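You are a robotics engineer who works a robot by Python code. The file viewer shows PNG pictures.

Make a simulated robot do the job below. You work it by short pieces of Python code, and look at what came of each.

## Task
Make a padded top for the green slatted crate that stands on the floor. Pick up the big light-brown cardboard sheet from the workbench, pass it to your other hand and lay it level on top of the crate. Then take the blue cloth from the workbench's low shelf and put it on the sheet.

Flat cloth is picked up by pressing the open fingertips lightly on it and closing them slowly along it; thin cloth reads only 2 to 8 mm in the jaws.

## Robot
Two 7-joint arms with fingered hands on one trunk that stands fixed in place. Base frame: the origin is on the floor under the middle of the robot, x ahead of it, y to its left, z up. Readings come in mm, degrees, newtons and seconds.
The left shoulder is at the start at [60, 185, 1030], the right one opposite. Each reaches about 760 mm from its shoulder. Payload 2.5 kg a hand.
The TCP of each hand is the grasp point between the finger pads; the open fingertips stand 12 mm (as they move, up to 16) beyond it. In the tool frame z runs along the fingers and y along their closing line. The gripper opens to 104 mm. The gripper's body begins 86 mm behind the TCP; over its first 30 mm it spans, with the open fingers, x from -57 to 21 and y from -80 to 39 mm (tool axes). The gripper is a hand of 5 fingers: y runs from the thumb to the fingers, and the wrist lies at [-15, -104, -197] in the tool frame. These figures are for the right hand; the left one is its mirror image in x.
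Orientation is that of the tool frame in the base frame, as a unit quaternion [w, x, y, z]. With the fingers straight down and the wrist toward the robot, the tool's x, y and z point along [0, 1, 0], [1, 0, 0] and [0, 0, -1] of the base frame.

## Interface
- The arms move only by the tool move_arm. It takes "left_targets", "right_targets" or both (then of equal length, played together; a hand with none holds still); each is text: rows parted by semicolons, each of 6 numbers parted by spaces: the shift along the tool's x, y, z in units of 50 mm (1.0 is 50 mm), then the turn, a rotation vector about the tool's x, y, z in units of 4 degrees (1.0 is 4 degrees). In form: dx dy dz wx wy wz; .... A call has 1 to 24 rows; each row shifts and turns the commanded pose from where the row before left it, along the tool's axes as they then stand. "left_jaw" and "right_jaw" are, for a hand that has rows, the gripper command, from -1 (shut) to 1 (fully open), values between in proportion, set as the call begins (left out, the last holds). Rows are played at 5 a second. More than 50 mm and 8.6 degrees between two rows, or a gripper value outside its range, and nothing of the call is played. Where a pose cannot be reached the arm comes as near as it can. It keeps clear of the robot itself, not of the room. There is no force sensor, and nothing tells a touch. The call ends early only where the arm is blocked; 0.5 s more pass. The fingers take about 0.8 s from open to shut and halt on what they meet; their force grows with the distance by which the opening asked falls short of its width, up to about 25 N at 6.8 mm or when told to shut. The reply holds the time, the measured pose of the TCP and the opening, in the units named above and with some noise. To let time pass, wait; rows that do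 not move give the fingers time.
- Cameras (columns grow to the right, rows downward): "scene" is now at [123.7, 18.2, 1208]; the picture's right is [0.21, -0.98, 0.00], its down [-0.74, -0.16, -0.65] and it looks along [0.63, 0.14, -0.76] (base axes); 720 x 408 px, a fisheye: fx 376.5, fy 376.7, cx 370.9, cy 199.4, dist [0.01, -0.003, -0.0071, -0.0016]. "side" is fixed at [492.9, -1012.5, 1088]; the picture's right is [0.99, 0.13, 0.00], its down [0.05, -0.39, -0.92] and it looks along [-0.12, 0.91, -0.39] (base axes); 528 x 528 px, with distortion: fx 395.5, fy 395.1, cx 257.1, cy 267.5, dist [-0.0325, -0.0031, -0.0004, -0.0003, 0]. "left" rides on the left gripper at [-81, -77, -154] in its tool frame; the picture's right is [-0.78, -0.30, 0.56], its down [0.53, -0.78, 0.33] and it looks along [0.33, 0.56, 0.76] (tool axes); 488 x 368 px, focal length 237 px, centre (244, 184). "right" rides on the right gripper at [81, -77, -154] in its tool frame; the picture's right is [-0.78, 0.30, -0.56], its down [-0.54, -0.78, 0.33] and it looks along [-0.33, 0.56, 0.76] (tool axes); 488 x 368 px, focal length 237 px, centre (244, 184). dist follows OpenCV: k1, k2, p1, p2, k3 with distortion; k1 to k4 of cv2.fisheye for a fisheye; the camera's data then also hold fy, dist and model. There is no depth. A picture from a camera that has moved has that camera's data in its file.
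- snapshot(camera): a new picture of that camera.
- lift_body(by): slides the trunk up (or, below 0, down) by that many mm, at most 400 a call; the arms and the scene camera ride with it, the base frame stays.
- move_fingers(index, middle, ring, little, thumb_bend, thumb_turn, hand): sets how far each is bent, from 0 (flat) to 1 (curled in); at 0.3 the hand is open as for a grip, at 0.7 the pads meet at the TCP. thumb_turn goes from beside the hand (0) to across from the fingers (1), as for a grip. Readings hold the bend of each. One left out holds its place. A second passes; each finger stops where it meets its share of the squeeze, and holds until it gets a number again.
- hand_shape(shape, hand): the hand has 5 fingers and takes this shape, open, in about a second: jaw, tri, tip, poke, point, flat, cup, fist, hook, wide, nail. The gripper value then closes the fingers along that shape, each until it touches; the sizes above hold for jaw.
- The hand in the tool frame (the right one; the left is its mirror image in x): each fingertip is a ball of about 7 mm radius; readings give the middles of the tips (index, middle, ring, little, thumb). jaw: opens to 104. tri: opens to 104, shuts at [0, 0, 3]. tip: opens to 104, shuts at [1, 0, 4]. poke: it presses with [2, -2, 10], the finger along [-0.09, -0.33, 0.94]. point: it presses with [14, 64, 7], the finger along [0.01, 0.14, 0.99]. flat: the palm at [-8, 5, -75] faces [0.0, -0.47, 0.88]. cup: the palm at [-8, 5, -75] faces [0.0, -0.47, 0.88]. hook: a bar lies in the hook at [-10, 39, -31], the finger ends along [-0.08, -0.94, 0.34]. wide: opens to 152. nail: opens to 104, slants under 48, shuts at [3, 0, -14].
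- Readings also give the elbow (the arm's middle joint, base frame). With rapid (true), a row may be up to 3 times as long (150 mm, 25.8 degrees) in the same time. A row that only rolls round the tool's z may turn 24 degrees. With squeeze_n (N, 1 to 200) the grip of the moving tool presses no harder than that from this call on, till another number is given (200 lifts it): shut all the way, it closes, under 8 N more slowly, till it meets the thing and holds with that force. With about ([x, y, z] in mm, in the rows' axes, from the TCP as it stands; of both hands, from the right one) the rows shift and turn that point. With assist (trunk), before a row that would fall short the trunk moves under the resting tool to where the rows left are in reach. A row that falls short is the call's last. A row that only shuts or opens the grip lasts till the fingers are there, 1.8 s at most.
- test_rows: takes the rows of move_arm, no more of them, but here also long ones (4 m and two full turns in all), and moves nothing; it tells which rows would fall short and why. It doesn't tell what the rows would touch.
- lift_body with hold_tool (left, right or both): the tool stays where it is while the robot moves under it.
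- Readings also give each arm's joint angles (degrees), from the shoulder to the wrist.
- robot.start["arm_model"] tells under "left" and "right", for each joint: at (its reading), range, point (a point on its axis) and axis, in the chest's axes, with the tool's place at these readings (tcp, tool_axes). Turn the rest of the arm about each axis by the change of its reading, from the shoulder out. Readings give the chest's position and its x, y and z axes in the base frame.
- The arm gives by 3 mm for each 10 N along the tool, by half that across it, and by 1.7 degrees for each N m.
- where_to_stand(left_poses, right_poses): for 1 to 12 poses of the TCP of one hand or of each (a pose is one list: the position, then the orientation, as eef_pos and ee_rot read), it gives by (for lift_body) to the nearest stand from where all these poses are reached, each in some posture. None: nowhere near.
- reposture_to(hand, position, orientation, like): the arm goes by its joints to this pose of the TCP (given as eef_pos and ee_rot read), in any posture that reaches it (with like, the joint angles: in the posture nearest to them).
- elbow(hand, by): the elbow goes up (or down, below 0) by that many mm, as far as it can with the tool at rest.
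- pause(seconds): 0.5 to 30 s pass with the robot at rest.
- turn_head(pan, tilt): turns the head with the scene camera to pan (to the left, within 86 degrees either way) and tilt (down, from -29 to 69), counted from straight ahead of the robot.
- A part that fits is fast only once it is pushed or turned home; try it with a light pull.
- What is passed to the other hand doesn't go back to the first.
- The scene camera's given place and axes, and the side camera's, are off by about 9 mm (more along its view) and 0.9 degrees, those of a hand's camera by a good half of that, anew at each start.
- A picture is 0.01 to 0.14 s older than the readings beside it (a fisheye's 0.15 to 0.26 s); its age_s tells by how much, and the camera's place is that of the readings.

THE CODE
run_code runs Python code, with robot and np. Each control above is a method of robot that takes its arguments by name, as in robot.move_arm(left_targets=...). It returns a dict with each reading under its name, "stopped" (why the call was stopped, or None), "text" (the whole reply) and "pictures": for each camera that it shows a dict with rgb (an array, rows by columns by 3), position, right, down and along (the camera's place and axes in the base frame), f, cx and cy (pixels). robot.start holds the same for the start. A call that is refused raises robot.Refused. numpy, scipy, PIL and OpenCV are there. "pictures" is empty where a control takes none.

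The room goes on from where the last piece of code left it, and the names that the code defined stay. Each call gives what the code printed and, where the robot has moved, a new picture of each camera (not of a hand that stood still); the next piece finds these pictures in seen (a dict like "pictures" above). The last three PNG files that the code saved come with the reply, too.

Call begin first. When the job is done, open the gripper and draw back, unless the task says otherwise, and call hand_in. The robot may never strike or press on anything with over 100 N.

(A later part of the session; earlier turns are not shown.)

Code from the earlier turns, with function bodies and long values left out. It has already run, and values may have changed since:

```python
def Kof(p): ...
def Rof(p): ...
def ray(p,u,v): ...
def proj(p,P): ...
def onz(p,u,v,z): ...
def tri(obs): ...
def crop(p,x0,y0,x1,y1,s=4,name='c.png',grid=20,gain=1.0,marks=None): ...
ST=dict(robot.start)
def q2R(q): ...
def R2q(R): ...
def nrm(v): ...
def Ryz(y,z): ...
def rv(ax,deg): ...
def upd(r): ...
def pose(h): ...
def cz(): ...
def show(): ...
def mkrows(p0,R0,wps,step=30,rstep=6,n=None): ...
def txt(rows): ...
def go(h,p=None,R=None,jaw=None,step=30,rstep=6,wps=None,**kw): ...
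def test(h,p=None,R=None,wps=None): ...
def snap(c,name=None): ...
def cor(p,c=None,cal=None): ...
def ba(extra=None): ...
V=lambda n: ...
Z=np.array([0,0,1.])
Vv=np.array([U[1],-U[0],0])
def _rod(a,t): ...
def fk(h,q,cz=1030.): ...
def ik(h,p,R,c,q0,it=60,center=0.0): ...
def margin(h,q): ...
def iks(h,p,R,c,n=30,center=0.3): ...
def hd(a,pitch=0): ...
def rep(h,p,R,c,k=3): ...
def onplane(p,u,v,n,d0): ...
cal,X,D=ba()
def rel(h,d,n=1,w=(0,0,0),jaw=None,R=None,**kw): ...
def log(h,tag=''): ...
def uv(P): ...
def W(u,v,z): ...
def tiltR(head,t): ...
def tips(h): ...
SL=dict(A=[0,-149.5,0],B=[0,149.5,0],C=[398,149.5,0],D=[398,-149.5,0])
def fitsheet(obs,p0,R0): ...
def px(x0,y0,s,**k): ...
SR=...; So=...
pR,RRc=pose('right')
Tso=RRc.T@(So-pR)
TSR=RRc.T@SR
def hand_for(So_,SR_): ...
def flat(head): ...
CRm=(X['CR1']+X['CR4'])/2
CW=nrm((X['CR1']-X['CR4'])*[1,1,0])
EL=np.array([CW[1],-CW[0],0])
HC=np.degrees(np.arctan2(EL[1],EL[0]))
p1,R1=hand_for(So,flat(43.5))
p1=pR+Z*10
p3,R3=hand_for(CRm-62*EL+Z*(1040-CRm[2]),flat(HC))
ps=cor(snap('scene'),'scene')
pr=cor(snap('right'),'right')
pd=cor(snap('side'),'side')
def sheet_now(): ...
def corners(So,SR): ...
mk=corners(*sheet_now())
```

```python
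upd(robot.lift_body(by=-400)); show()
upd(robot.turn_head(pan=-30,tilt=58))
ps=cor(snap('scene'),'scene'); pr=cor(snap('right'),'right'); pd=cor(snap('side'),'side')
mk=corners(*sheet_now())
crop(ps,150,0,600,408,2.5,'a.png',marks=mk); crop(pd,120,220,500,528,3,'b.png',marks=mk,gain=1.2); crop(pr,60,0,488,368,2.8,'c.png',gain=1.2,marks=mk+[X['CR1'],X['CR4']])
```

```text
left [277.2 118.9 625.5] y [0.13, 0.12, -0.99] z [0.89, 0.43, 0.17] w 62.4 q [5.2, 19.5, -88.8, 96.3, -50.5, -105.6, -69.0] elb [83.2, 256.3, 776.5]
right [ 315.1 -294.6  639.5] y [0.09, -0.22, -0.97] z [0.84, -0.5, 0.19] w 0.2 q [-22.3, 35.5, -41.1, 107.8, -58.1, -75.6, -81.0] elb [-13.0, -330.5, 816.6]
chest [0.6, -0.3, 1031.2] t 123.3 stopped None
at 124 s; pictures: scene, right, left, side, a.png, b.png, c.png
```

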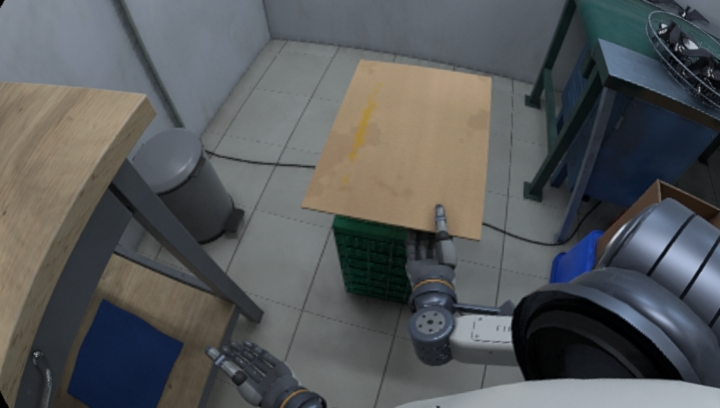

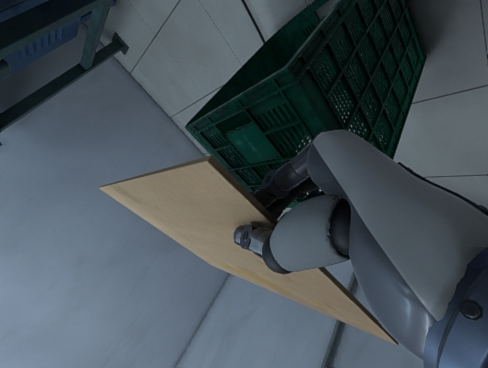

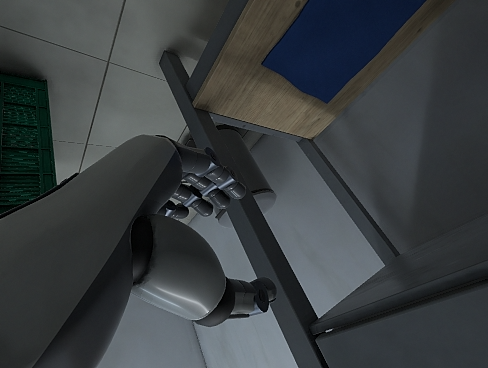

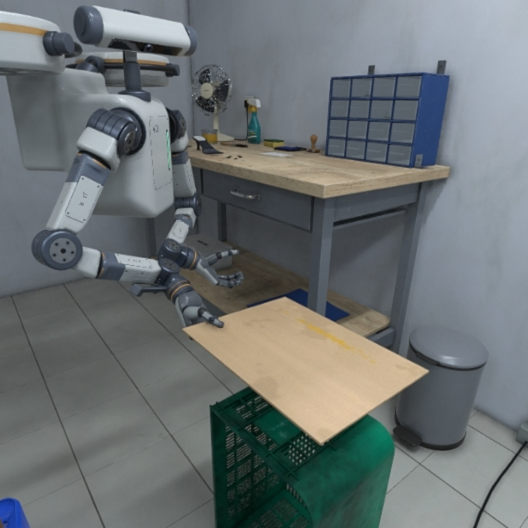

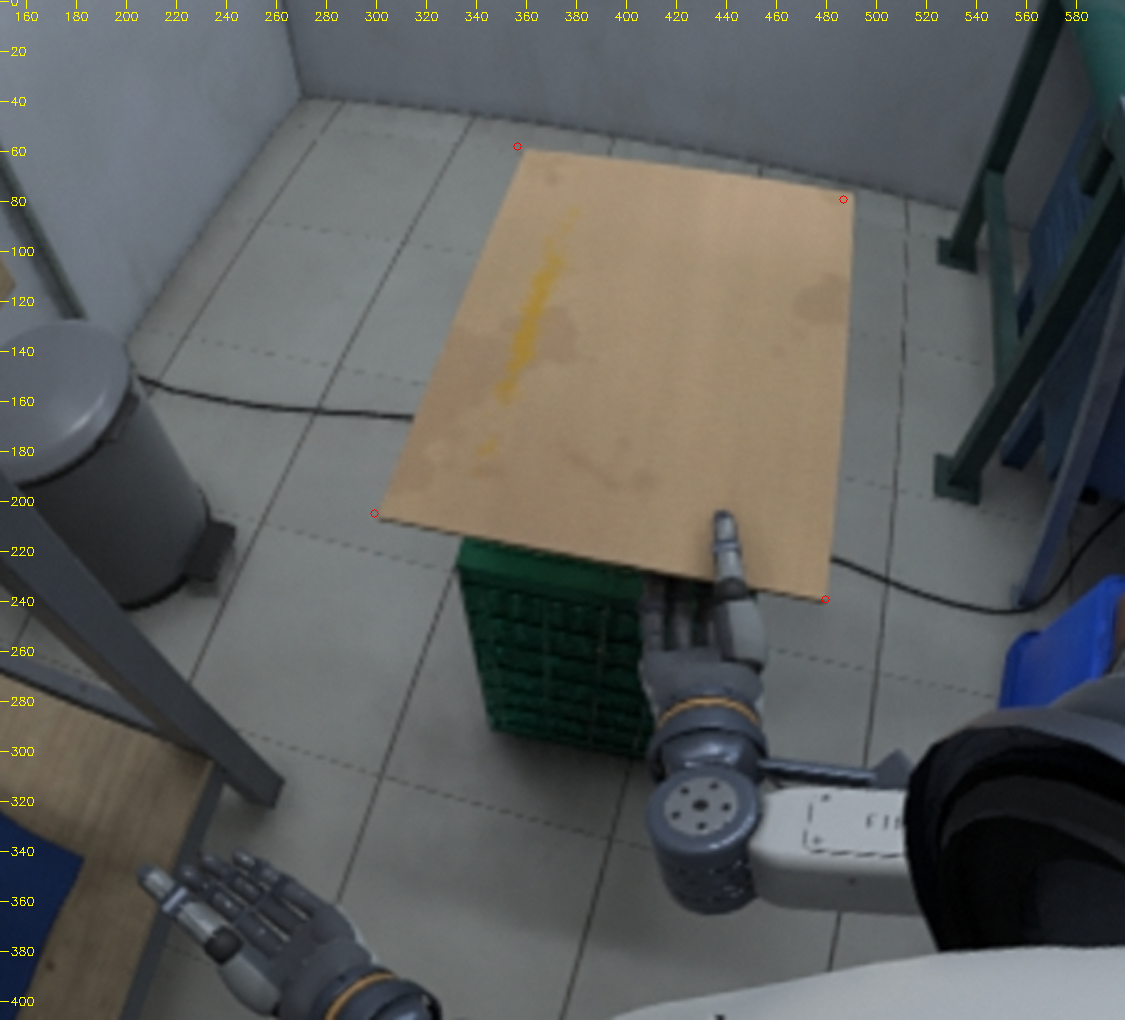

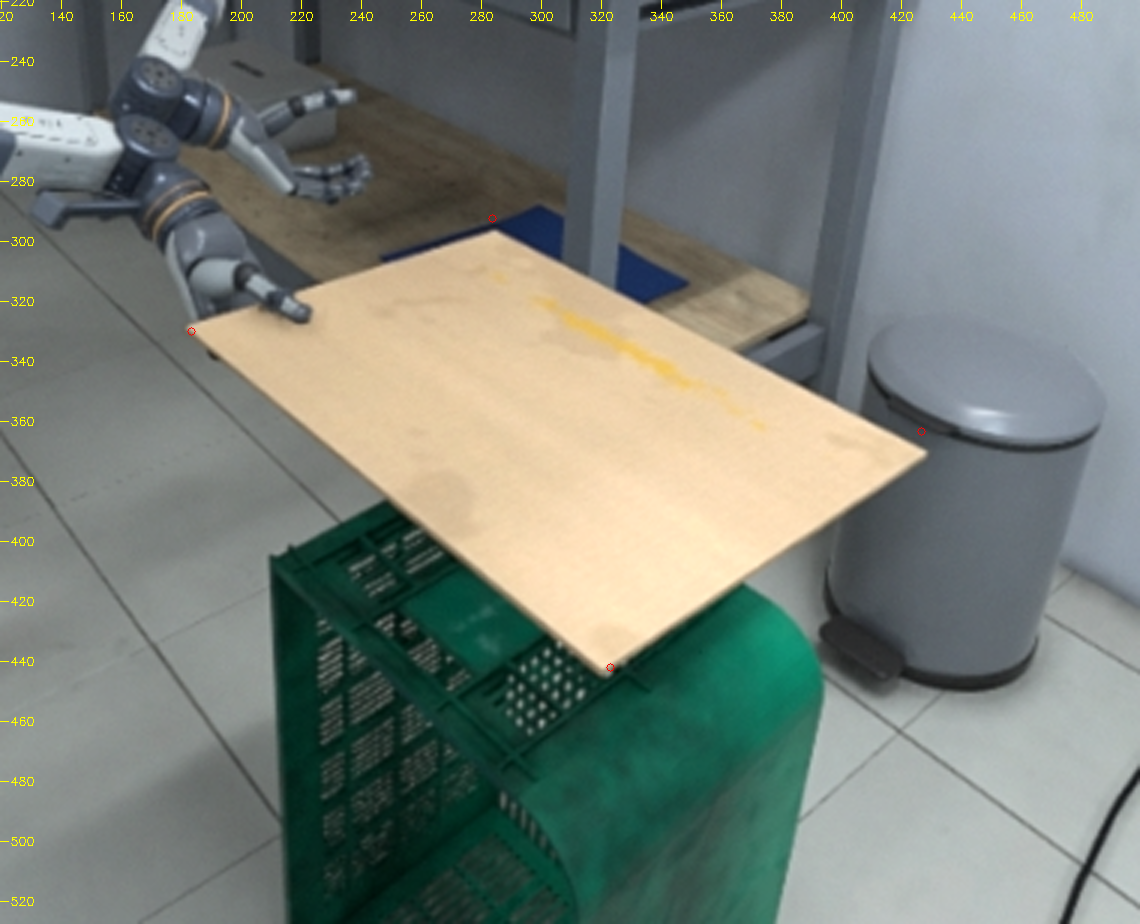

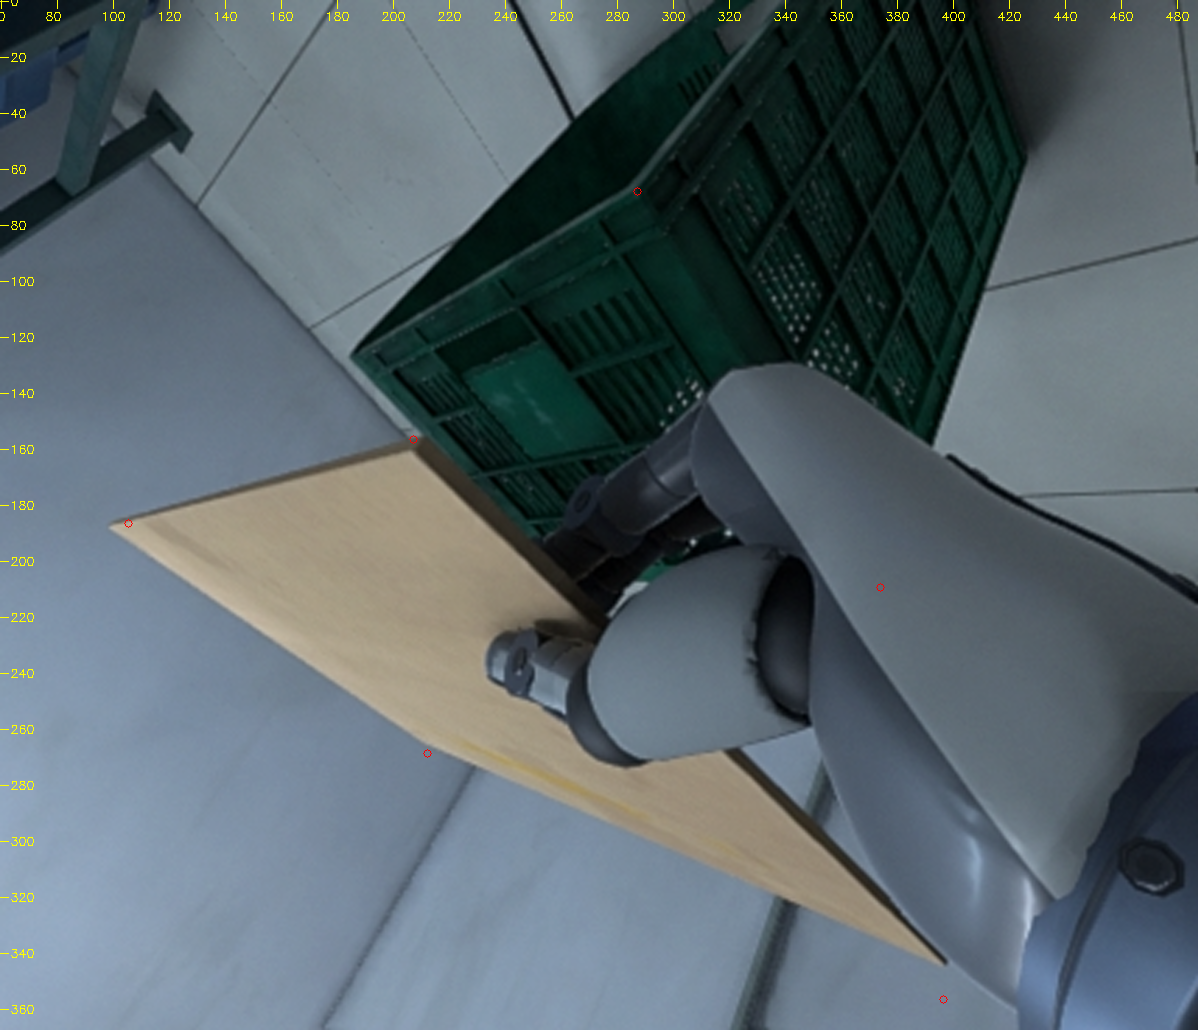

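```python
So,SR=fitsheet([(ps,px(150,0,2.5,A=(825,599),B=(378,516),C=(524,149),D=(854,192))),(pd,px(120,220,3,A=(189,327),B=(494,229),C=(928,451),D=(609,672))),(pr,px(60,0,2.8,A=(411,451),B=(945,964),D=(109,527)))],*sheet_now())
pR,RRc=pose('right'); print(So,np.round(SR,3).tolist(),'TCP in sheet',SR.T@(pR-So))
Tso=RRc.T@(So-pR); TSR=RRc.T@SR
p4,R4=hand_for(CRm-62*EL+Z*(25),flat(HC))
def cr_uv(P): P=np.array(P,float); return np.stack([(P-CRm)@EL,(P-CRm)@CW,P[...,2]],-1)
print('closed tips',cr_uv(p4+np.array(ST['right_fingertips'])@R4.T))
print('open tips',cr_uv(p4+np.array([[6,59,3],[-11,59,4],[6,30,5],[6,20,4.5]])@R4.T))
upd(robot.lift_body(by=-60))
t=test('right',wps=[(p4,R4),(p4-25*Z,R4),(p4-25*Z-70*EL,R4)]); print(t)
```

```text
res [-0.  -0.5  0.3  0.1  0.1  0.6 -1.3  1.4  1.   0.5  0.7  0.8 -2.  -1.  -1.3 -3.1 -0.4 -0.2 -2.5 -0.2  2.1 -0.6]
[ 343.8 -213.1  638.3] [[0.732, 0.681, 0.025], [-0.682, 0.731, 0.039], [0.008, -0.046, 0.999]] TCP in sheet [ 34.6 -79.   -3.1]
closed tips [[-20.6 -82.7 483.2]
 [-24.2 -68.2 481.2]
 [-32.9 -51.2 482.5]
 [-46.7 -39.4 478.8]
 [-27.2 -77.6 497. ]]
open tips [[-11.4 -87.6 430.2]
 [-13.6 -70.7 428.8]
 [-15.4 -85.5 458.9]
 [-17.9 -85.1 468.6]]
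every row is in reach
right fingertips at the last pose, as now bent (base frame): [[265.0, -255.0, 458.0], [272.0, -240.0, 456.0], [277.0, -223.0, 457.0], [275.0, -205.0, 453.0], [264.0, -247.0, 472.0]]
at 126 s; pictures: scene, right, left, side
```

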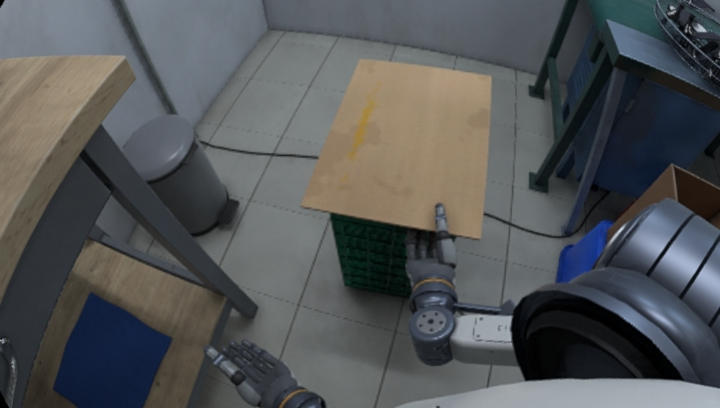

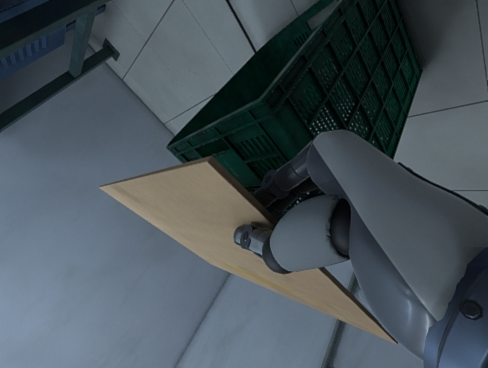

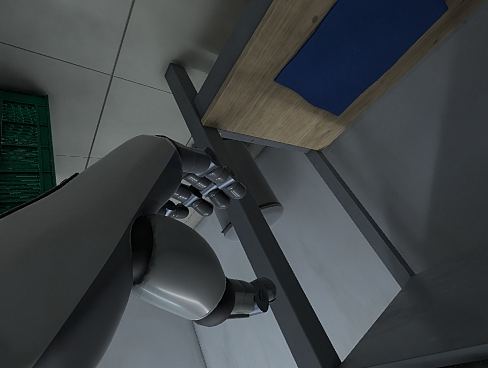

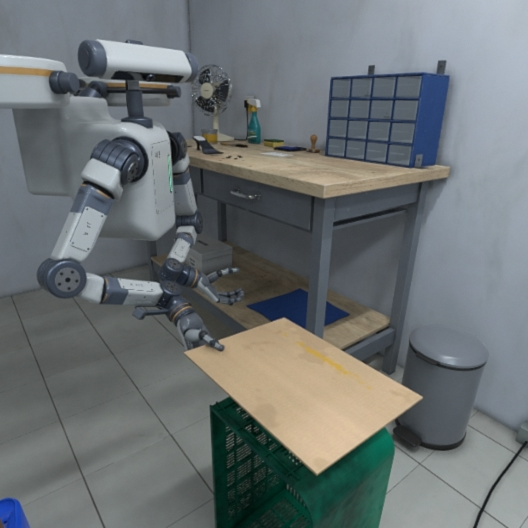

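```python
go('right',p4,R4,step=10,rstep=1); show()
ps=cor(snap('scene'),'scene'); pr=cor(snap('right'),'right'); pd=cor(snap('side'),'side')
mk=corners(*sheet_now())
crop(pd,150,320,450,528,4,'b.png',marks=mk,gain=1.2); crop(pr,60,40,460,368,3,'c.png',gain=1.6,marks=mk+[X['CR1'],X['CR4']])
```

```text
left [277.6 118.4 564.2] y [0.13, 0.12, -0.99] z [0.89, 0.43, 0.16] w 62.4 q [5.2, 19.7, -88.8, 97.0, -50.6, -105.9, -69.5] elb [82.8, 257.3, 711.0]
right [ 314.6 -294.   487.3] y [0.11, -0.17, -0.98] z [0.85, -0.5, 0.19] w 0.2 q [-15.8, 27.4, -44.8, 81.4, -66.1, -65.7, -62.9] elb [9.6, -296.8, 729.2]
chest [-0.6, -1.0, 971.3] t 128.2 stopped None
at 128 s; pictures: scene, right, side, b.png, c.png
```

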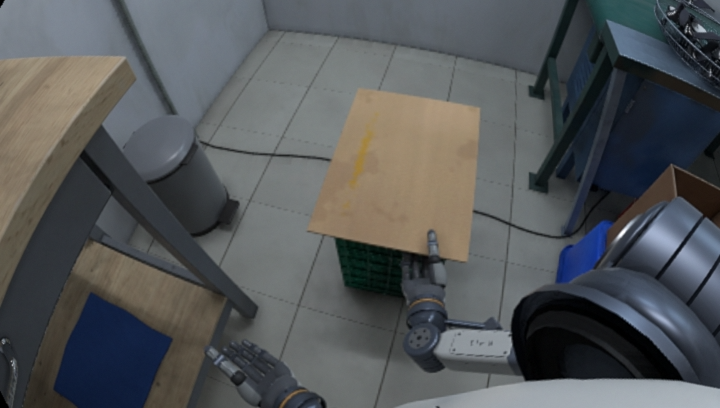

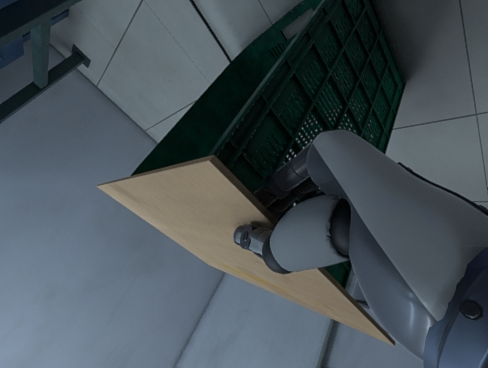

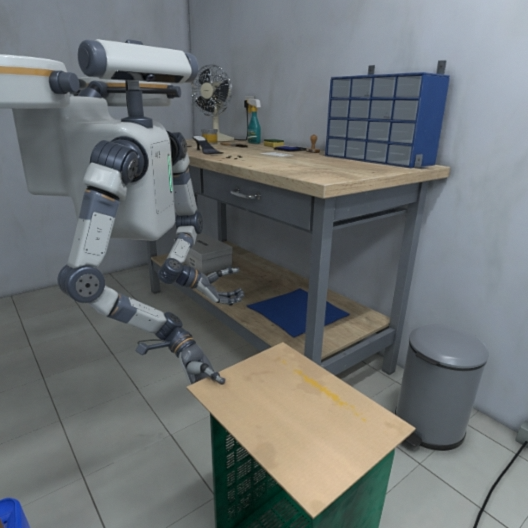

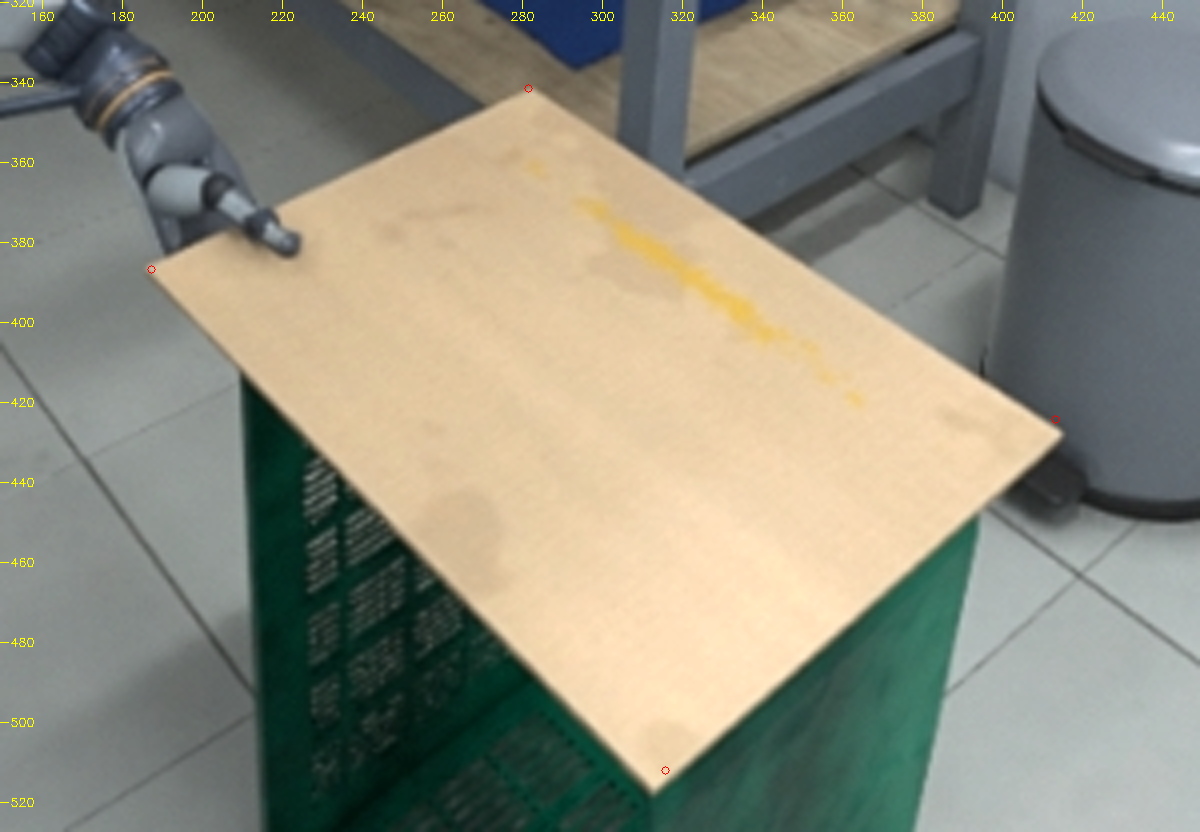

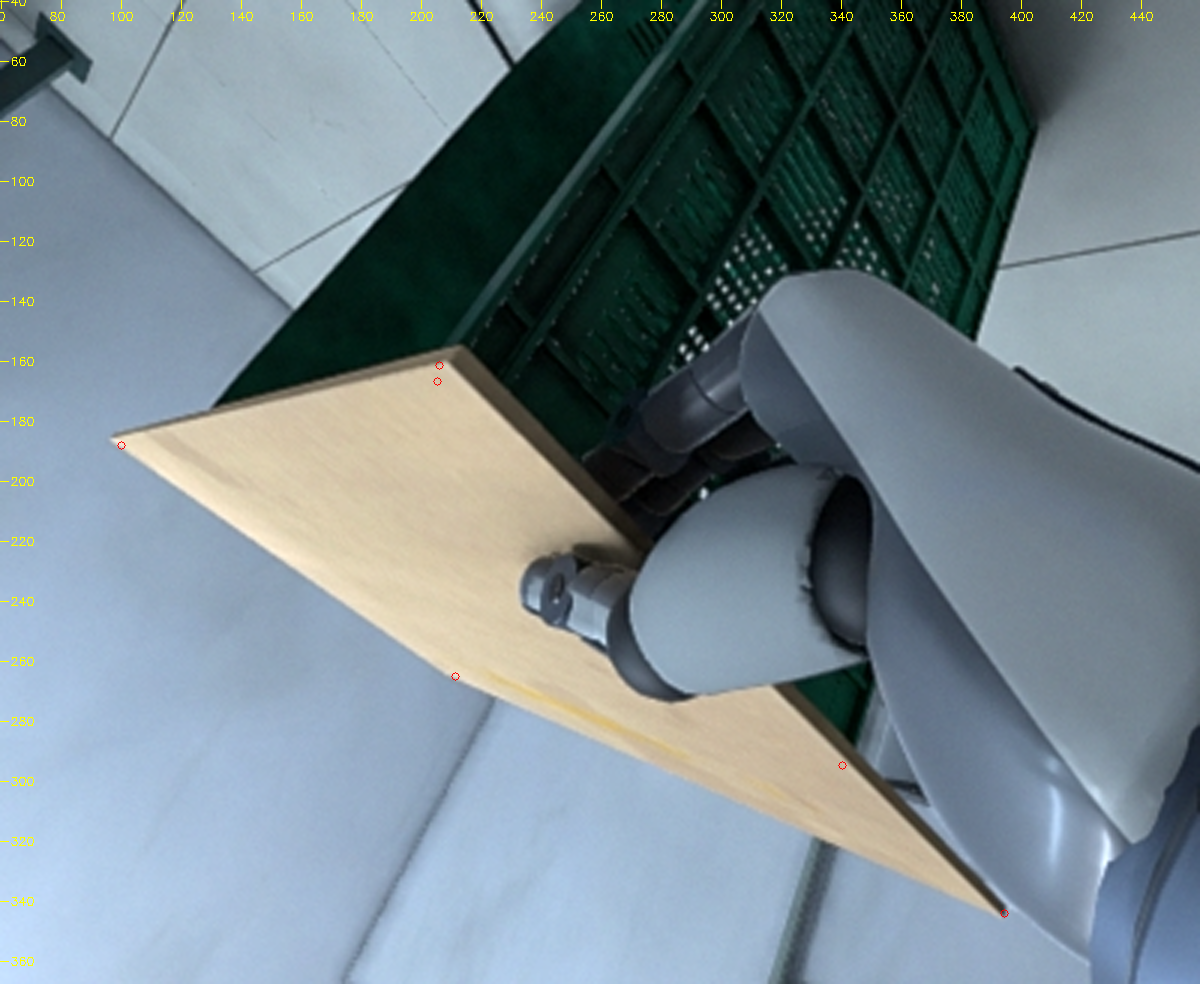

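```python
def tipD():
    im=snap('right')['rgb'].astype(float); m=(im[...,0]-im[...,2]>12)&(im[...,0]>90); m[:150]=0; m[230:]=0; m[:,200:]=0
    ys=[np.nonzero(m[:,x])[0] for x in (120,180)]
    return [(int(y.min()),int(y.max())) for y in ys]
print(tipD())
rel('right',-Z*8+CW*2,n=3,R=R4); log('right'); print(tipD())
for i in range(4):
    rel('right',-Z*3,n=2,R=R4); log('right'); print(tipD())
pr=cor(snap('right'),'right'); pd=cor(snap('side'),'side')
mk=corners(CRm-62*EL+Z*5,flat(HC))
crop(pd,150,320,450,528,4,'b.png',marks=mk,gain=1.2); crop(pr,60,40,460,368,3,'c.png',gain=1.6,marks=mk+[X['CR1'],X['CR4']])
```

```text
[(181, 201), (167, 229)]
 [ 315.7 -291.5  477.3] z [0.848, -0.494, 0.19] w 0.2 [0.69, 0.71, 0.71, 0.72, 0.68, 1.0] [-10.5, 5.5, 4.2] [-0.3, -10.1, 2.5] c 971.3
[(180, 200), (167, 229)]
 [ 316.2 -291.3  475.8] z [0.848, -0.494, 0.19] w 0.2 [0.69, 0.71, 0.71, 0.72, 0.68, 1.0] [-10.5, 5.5, 4.2] [-0.3, -10.1, 2.5] c 971.3
[(180, 201), (167, 229)]
 [ 315.5 -291.8  472.6] z [0.846, -0.498, 0.19] w 0.2 [0.69, 0.71, 0.71, 0.72, 0.68, 1.0] [-10.5, 5.5, 4.2] [-0.3, -10.1, 2.5] c 971.3
[(180, 201), (167, 229)]
 [ 316.3 -291.2  469.4] z [0.846, -0.498, 0.19] w 0.2 [0.7, 0.71, 0.71, 0.72, 0.68, 1.0] [-10.5, 5.5, 4.2] [-0.3, -10.1, 2.5] c 971.3
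[(181, 202), (168, 229)]
 [ 315.5 -291.8  468.2] z [0.848, -0.494, 0.192] w 0.2 [0.7, 0.71, 0.71, 0.72, 0.68, 1.0] [-10.8, 3.8, 3.1] [-0.3, -10.1, 2.5] c 971.3
[(185, 215), (167, 229)]
at 132 s; pictures: scene, right, side, b.png, c.png
```

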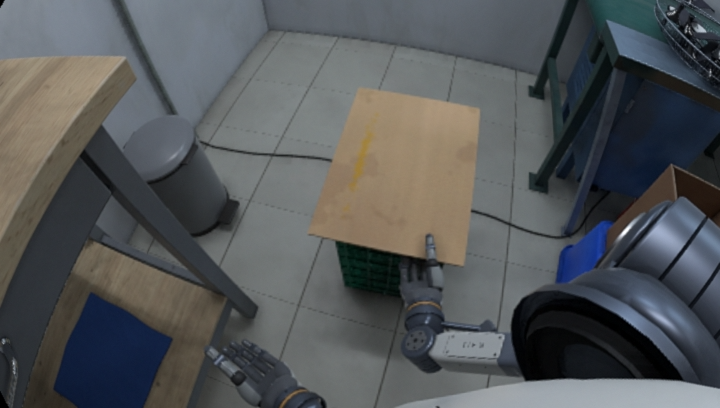

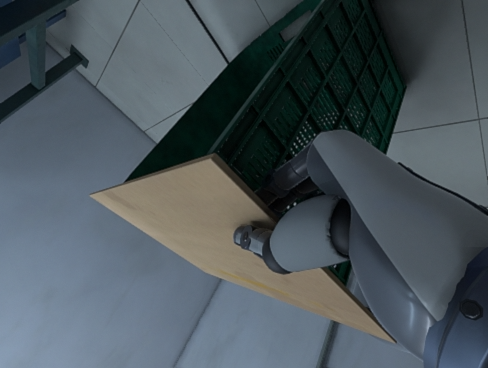

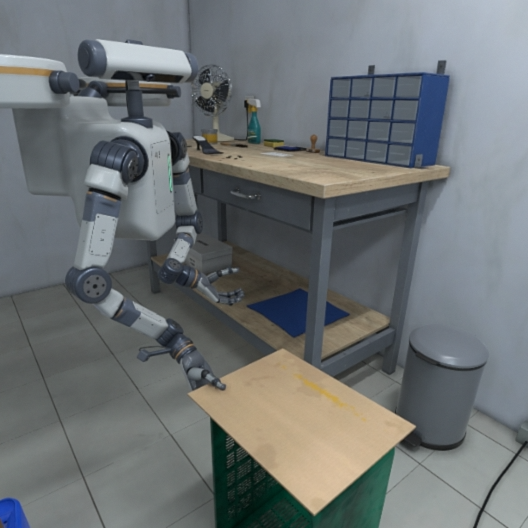

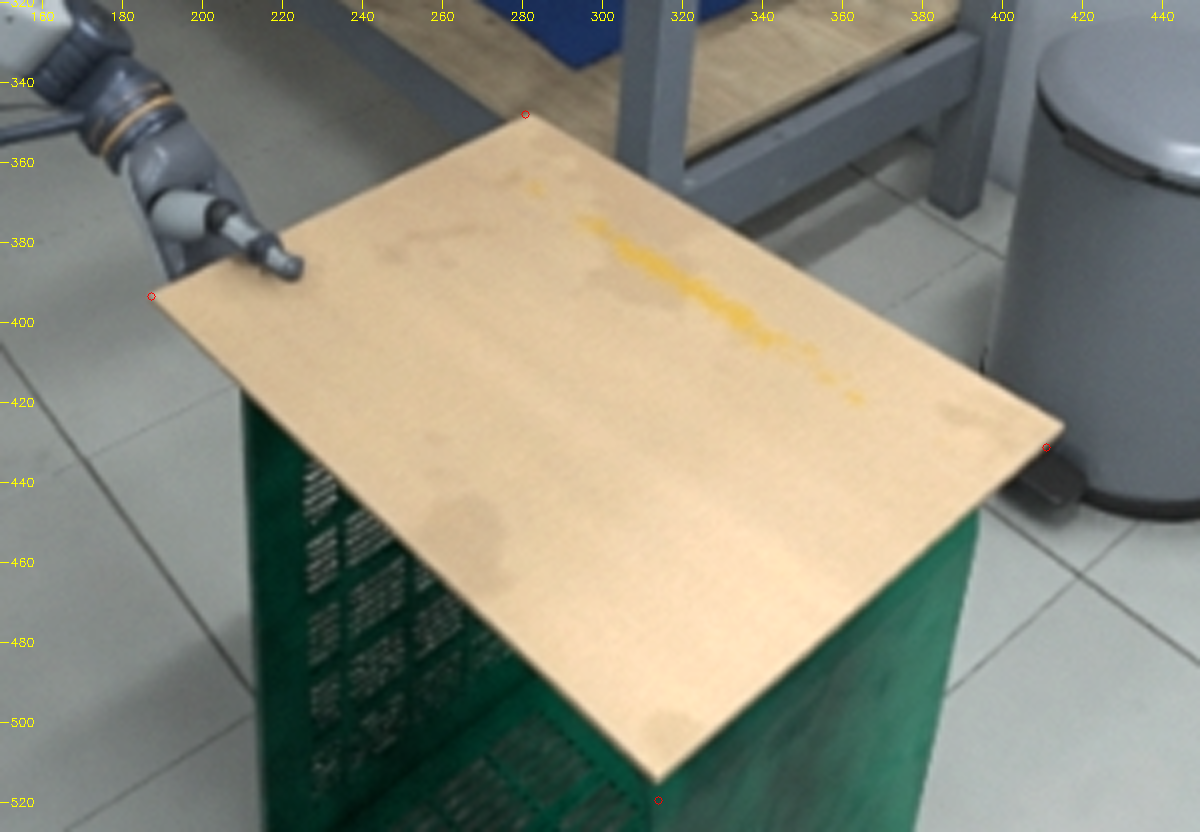

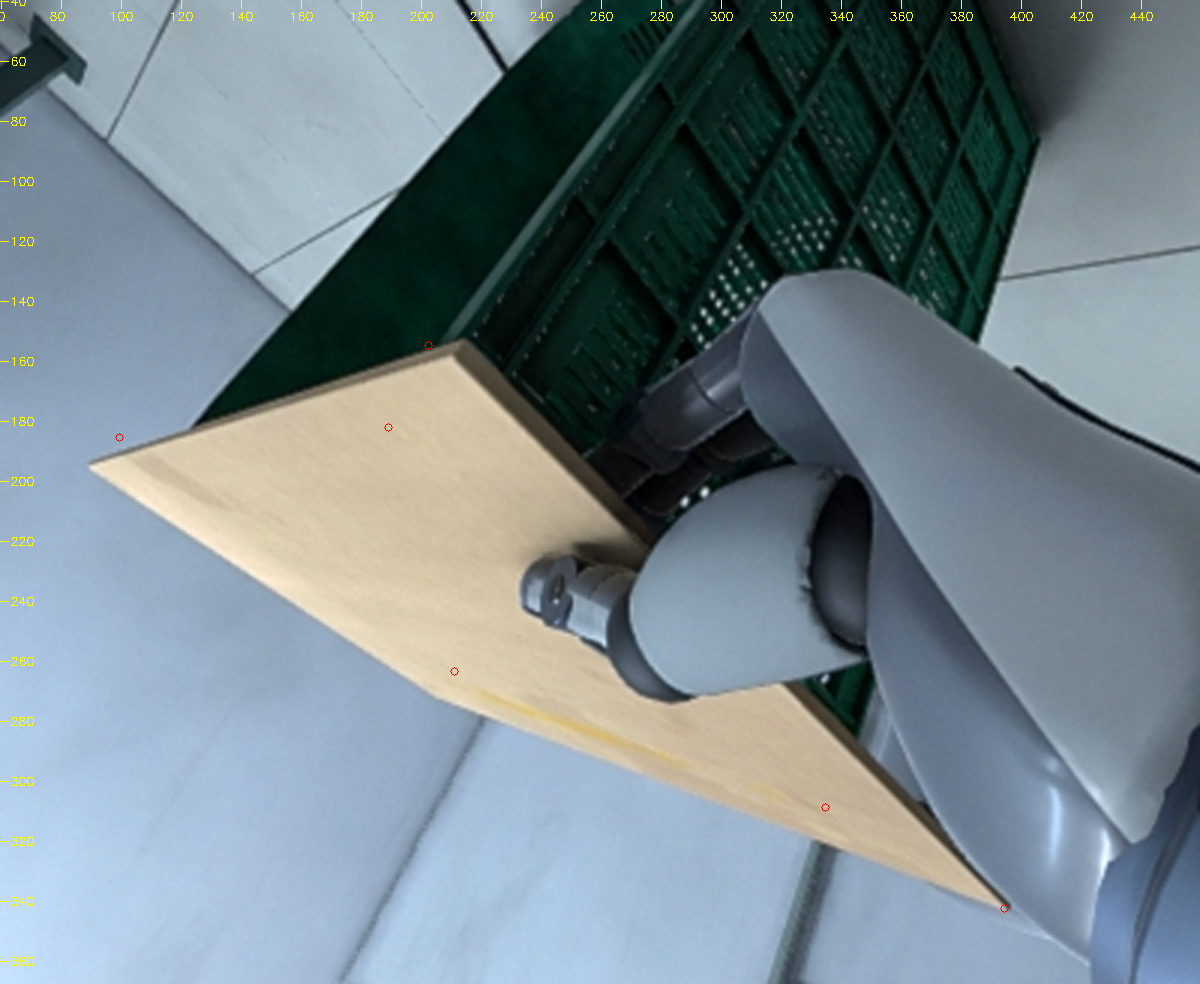

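```python
rel('right',Z*1.5,n=2,R=R4); print(tipD())
rel('right',[0,0,0],n=3,jaw=-0.75); log('right')
rel('right',[0,0,0],n=3,jaw=-0.35); log('right')
rel('right',-EL*75,n=10,R=R4); show()
ps=cor(snap('scene','scene7'),'scene'); pr=cor(snap('right'),'right'); pd=cor(snap('side'),'side')
crop(ps,270,60,520,310,4,'a.png',marks=mk);crop(pd,150,320,450,528,4,'b.png',marks=mk,gain=1.2); crop(pr,60,40,460,368,3,'c.png',gain=1.6,marks=mk+[X['CR1'],X['CR4']])
```

```text
[(184, 209), (167, 229)]
 [ 317.  -292.3  468.8] z [0.846, -0.497, 0.192] w 12.8 [0.65, 0.65, 0.65, 0.65, 0.65, 1.0] [-11.0, 13.2, 3.4] [0.7, -15.4, 3.3] c 971.3
 [ 316.9 -292.3  468.7] z [0.846, -0.497, 0.192] w 32.8 [0.57, 0.57, 0.57, 0.57, 0.58, 1.0] [-10.5, 23.8, 4.3] [0.8, -25.7, 3.0] c 971.3
left [277.8 118.6 564.3] y [0.13, 0.12, -0.99] z [0.89, 0.43, 0.16] w 62.4 q [5.2, 19.7, -88.8, 97.0, -50.6, -105.9, -69.4] elb [82.8, 257.3, 711.0]
right [ 261.  -243.5  467.4] y [0.12, -0.18, -0.98] z [0.85, -0.49, 0.19] w 32.8 q [-19.1, 19.4, -49.9, 74.2, -74.8, -72.2, -56.6] elb [-12.4, -261.0, 721.1]
chest [-0.6, -1.0, 971.3] t 137.6 stopped None
at 138 s; pictures: scene, right, side, a.png, b.png, c.png
```

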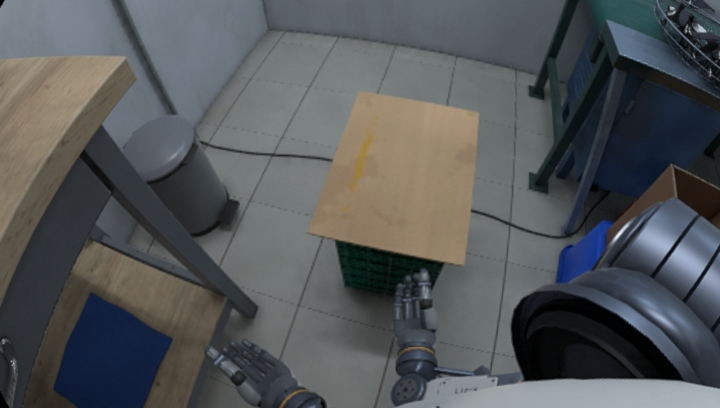

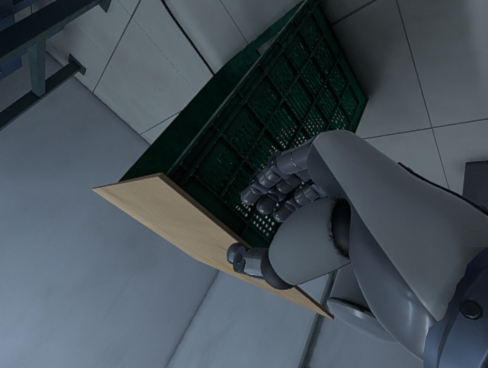

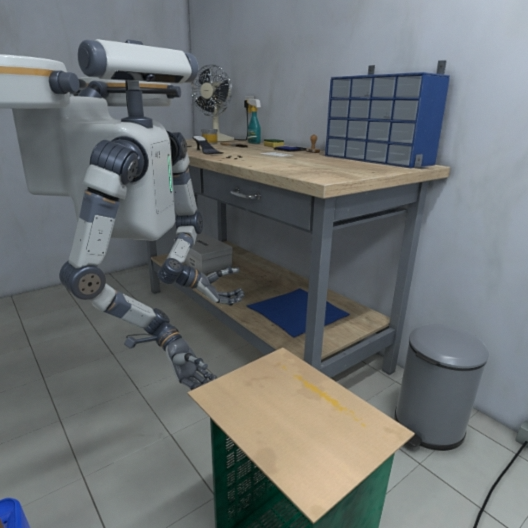

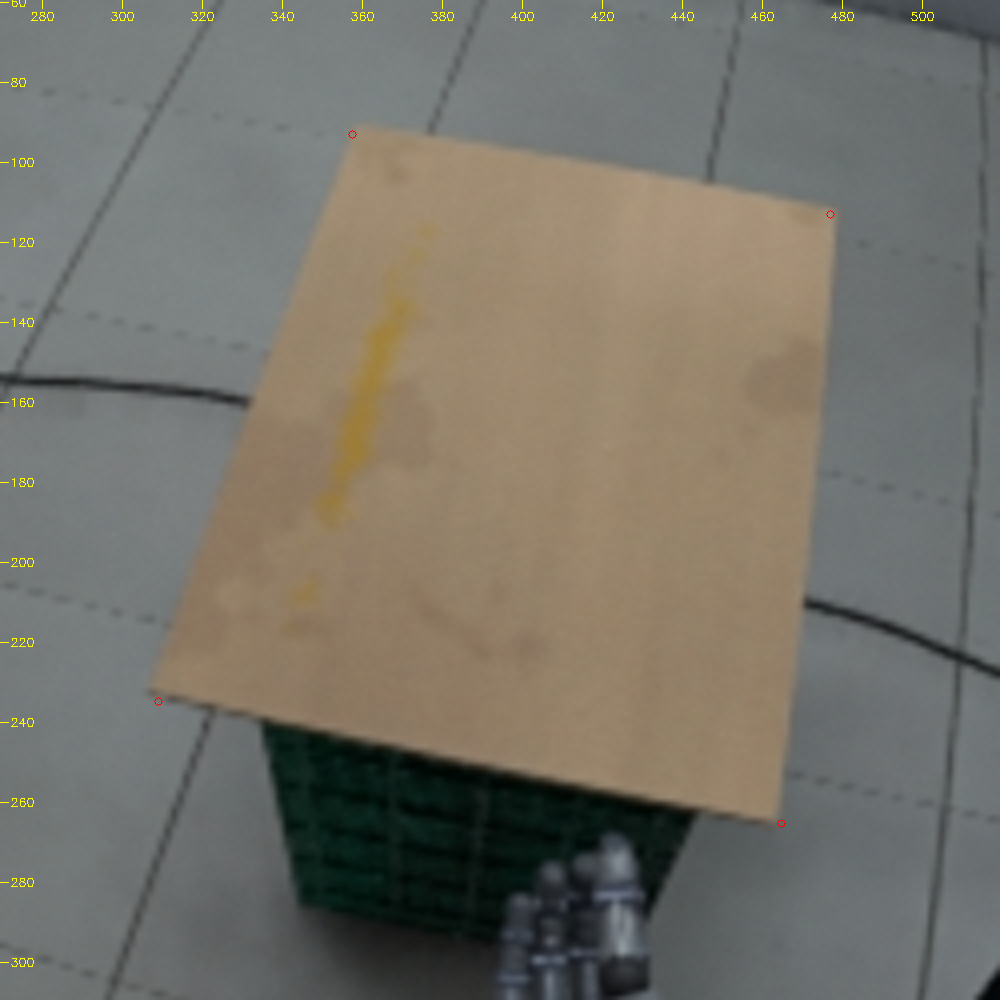

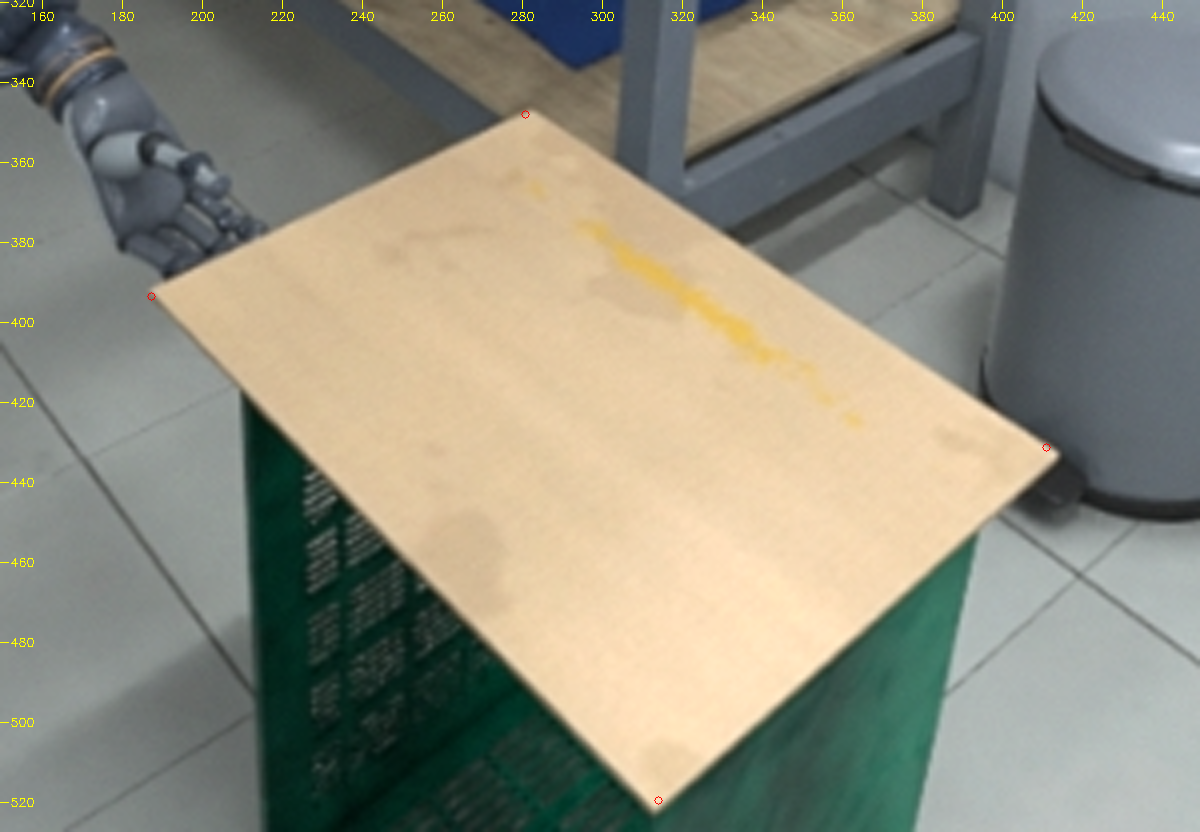

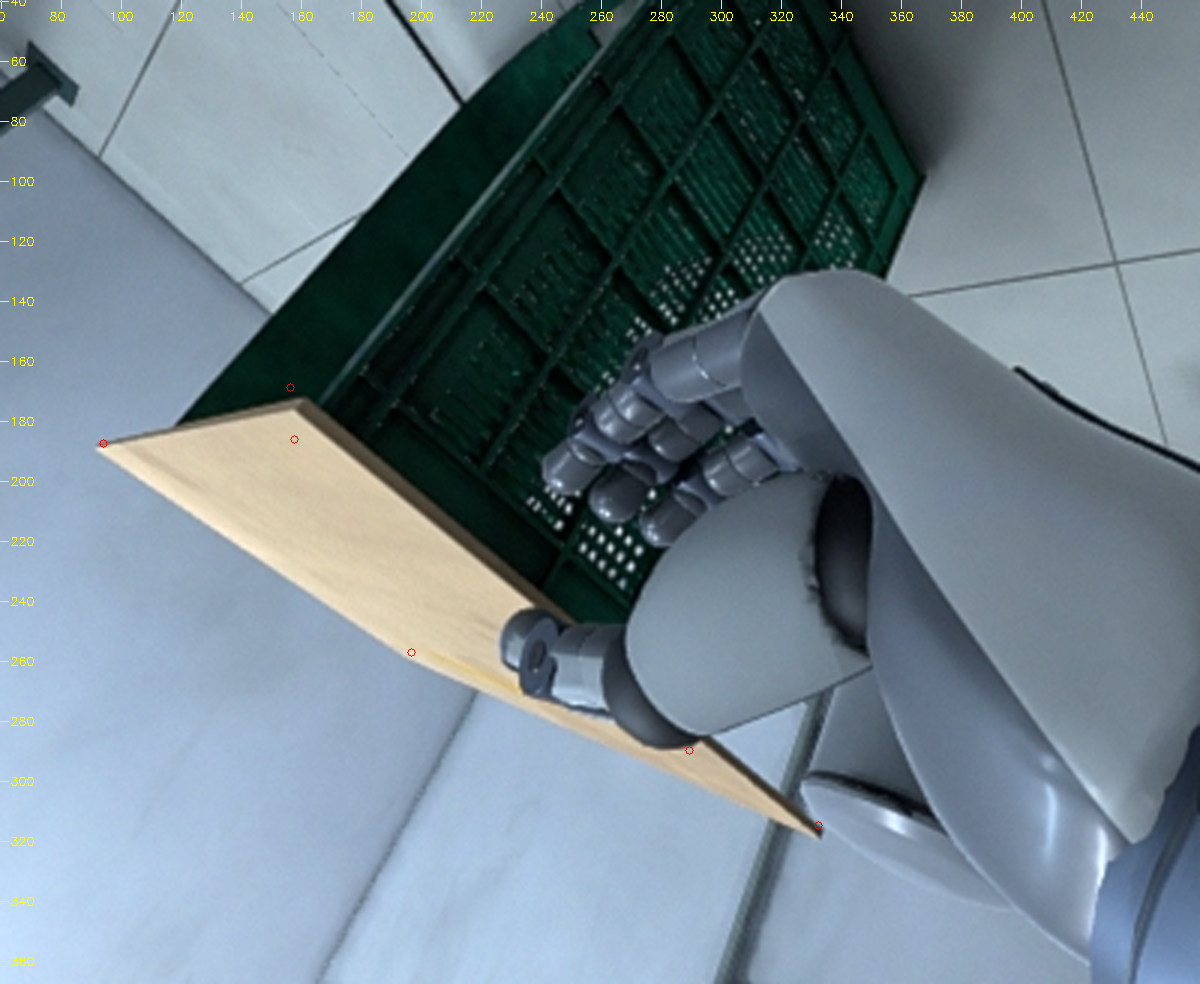

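```python
So,SR=fitsheet([(ps,px(270,60,4,A=(779,820),B=(147,691),C=(353,124),D=(836,209))),(pd,px(150,320,4,A=(148,290),B=(529,110),C=(1059,453),D=(655,810)))],CRm-62*EL+Z*5,flat(HC))
print(cr_uv(corners(So,SR)),'tilt',np.degrees(np.arccos(SR[2,2])))
SHEET=(So.copy(),SR.copy())
rel('right',-EL*15+Z*20,n=2,R=R4); go('right',[270,-240,680],R4,step=30)
upd(robot.turn_head(pan=35,tilt=58)); p=cor(snap('scene','scene8'),'scene'); crop(p,0,0,720,408,2,'a.png',gain=1.8,grid=50)
p=cor(snap('left','left2'),'left'); crop(p,130,0,488,368,3,'b.png',gain=2.2)
crop(V('side0'),130,160,430,400,4,'c.png',gain=1.4); show()
```

```text
res [-0.1 -0.6  2.  -1.   1.2  0.8 -0.4  1.3  1.9  0.6  0.8 -0.1 -1.6 -0.6  0.4 -1.3]
[[ -60.9 -147.2  472.7]
 [ -57.6  151.7  475.1]
 [ 340.4  147.4  472.3]
 [ 337.1 -151.6  470. ]] tilt 0.5928604063057609
left [277.8 118.6 564.3] y [0.12, 0.12, -0.99] z [0.89, 0.44, 0.16] w 62.4 q [5.2, 19.7, -88.8, 97.0, -50.6, -105.9, -69.5] elb [82.8, 257.3, 711.0]
right [ 266.3 -239.4  649.5] y [0.11, -0.18, -0.98] z [0.85, -0.5, 0.19] w 32.9 q [-31.7, 32.8, -46.1, 127.6, -67.6, -86.0, -90.8] elb [-51.1, -318.8, 764.5]
chest [-0.6, -1.0, 971.1] t 142.0 stopped None
at 142 s; pictures: scene, right, side, a.png, b.png, c.png
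```

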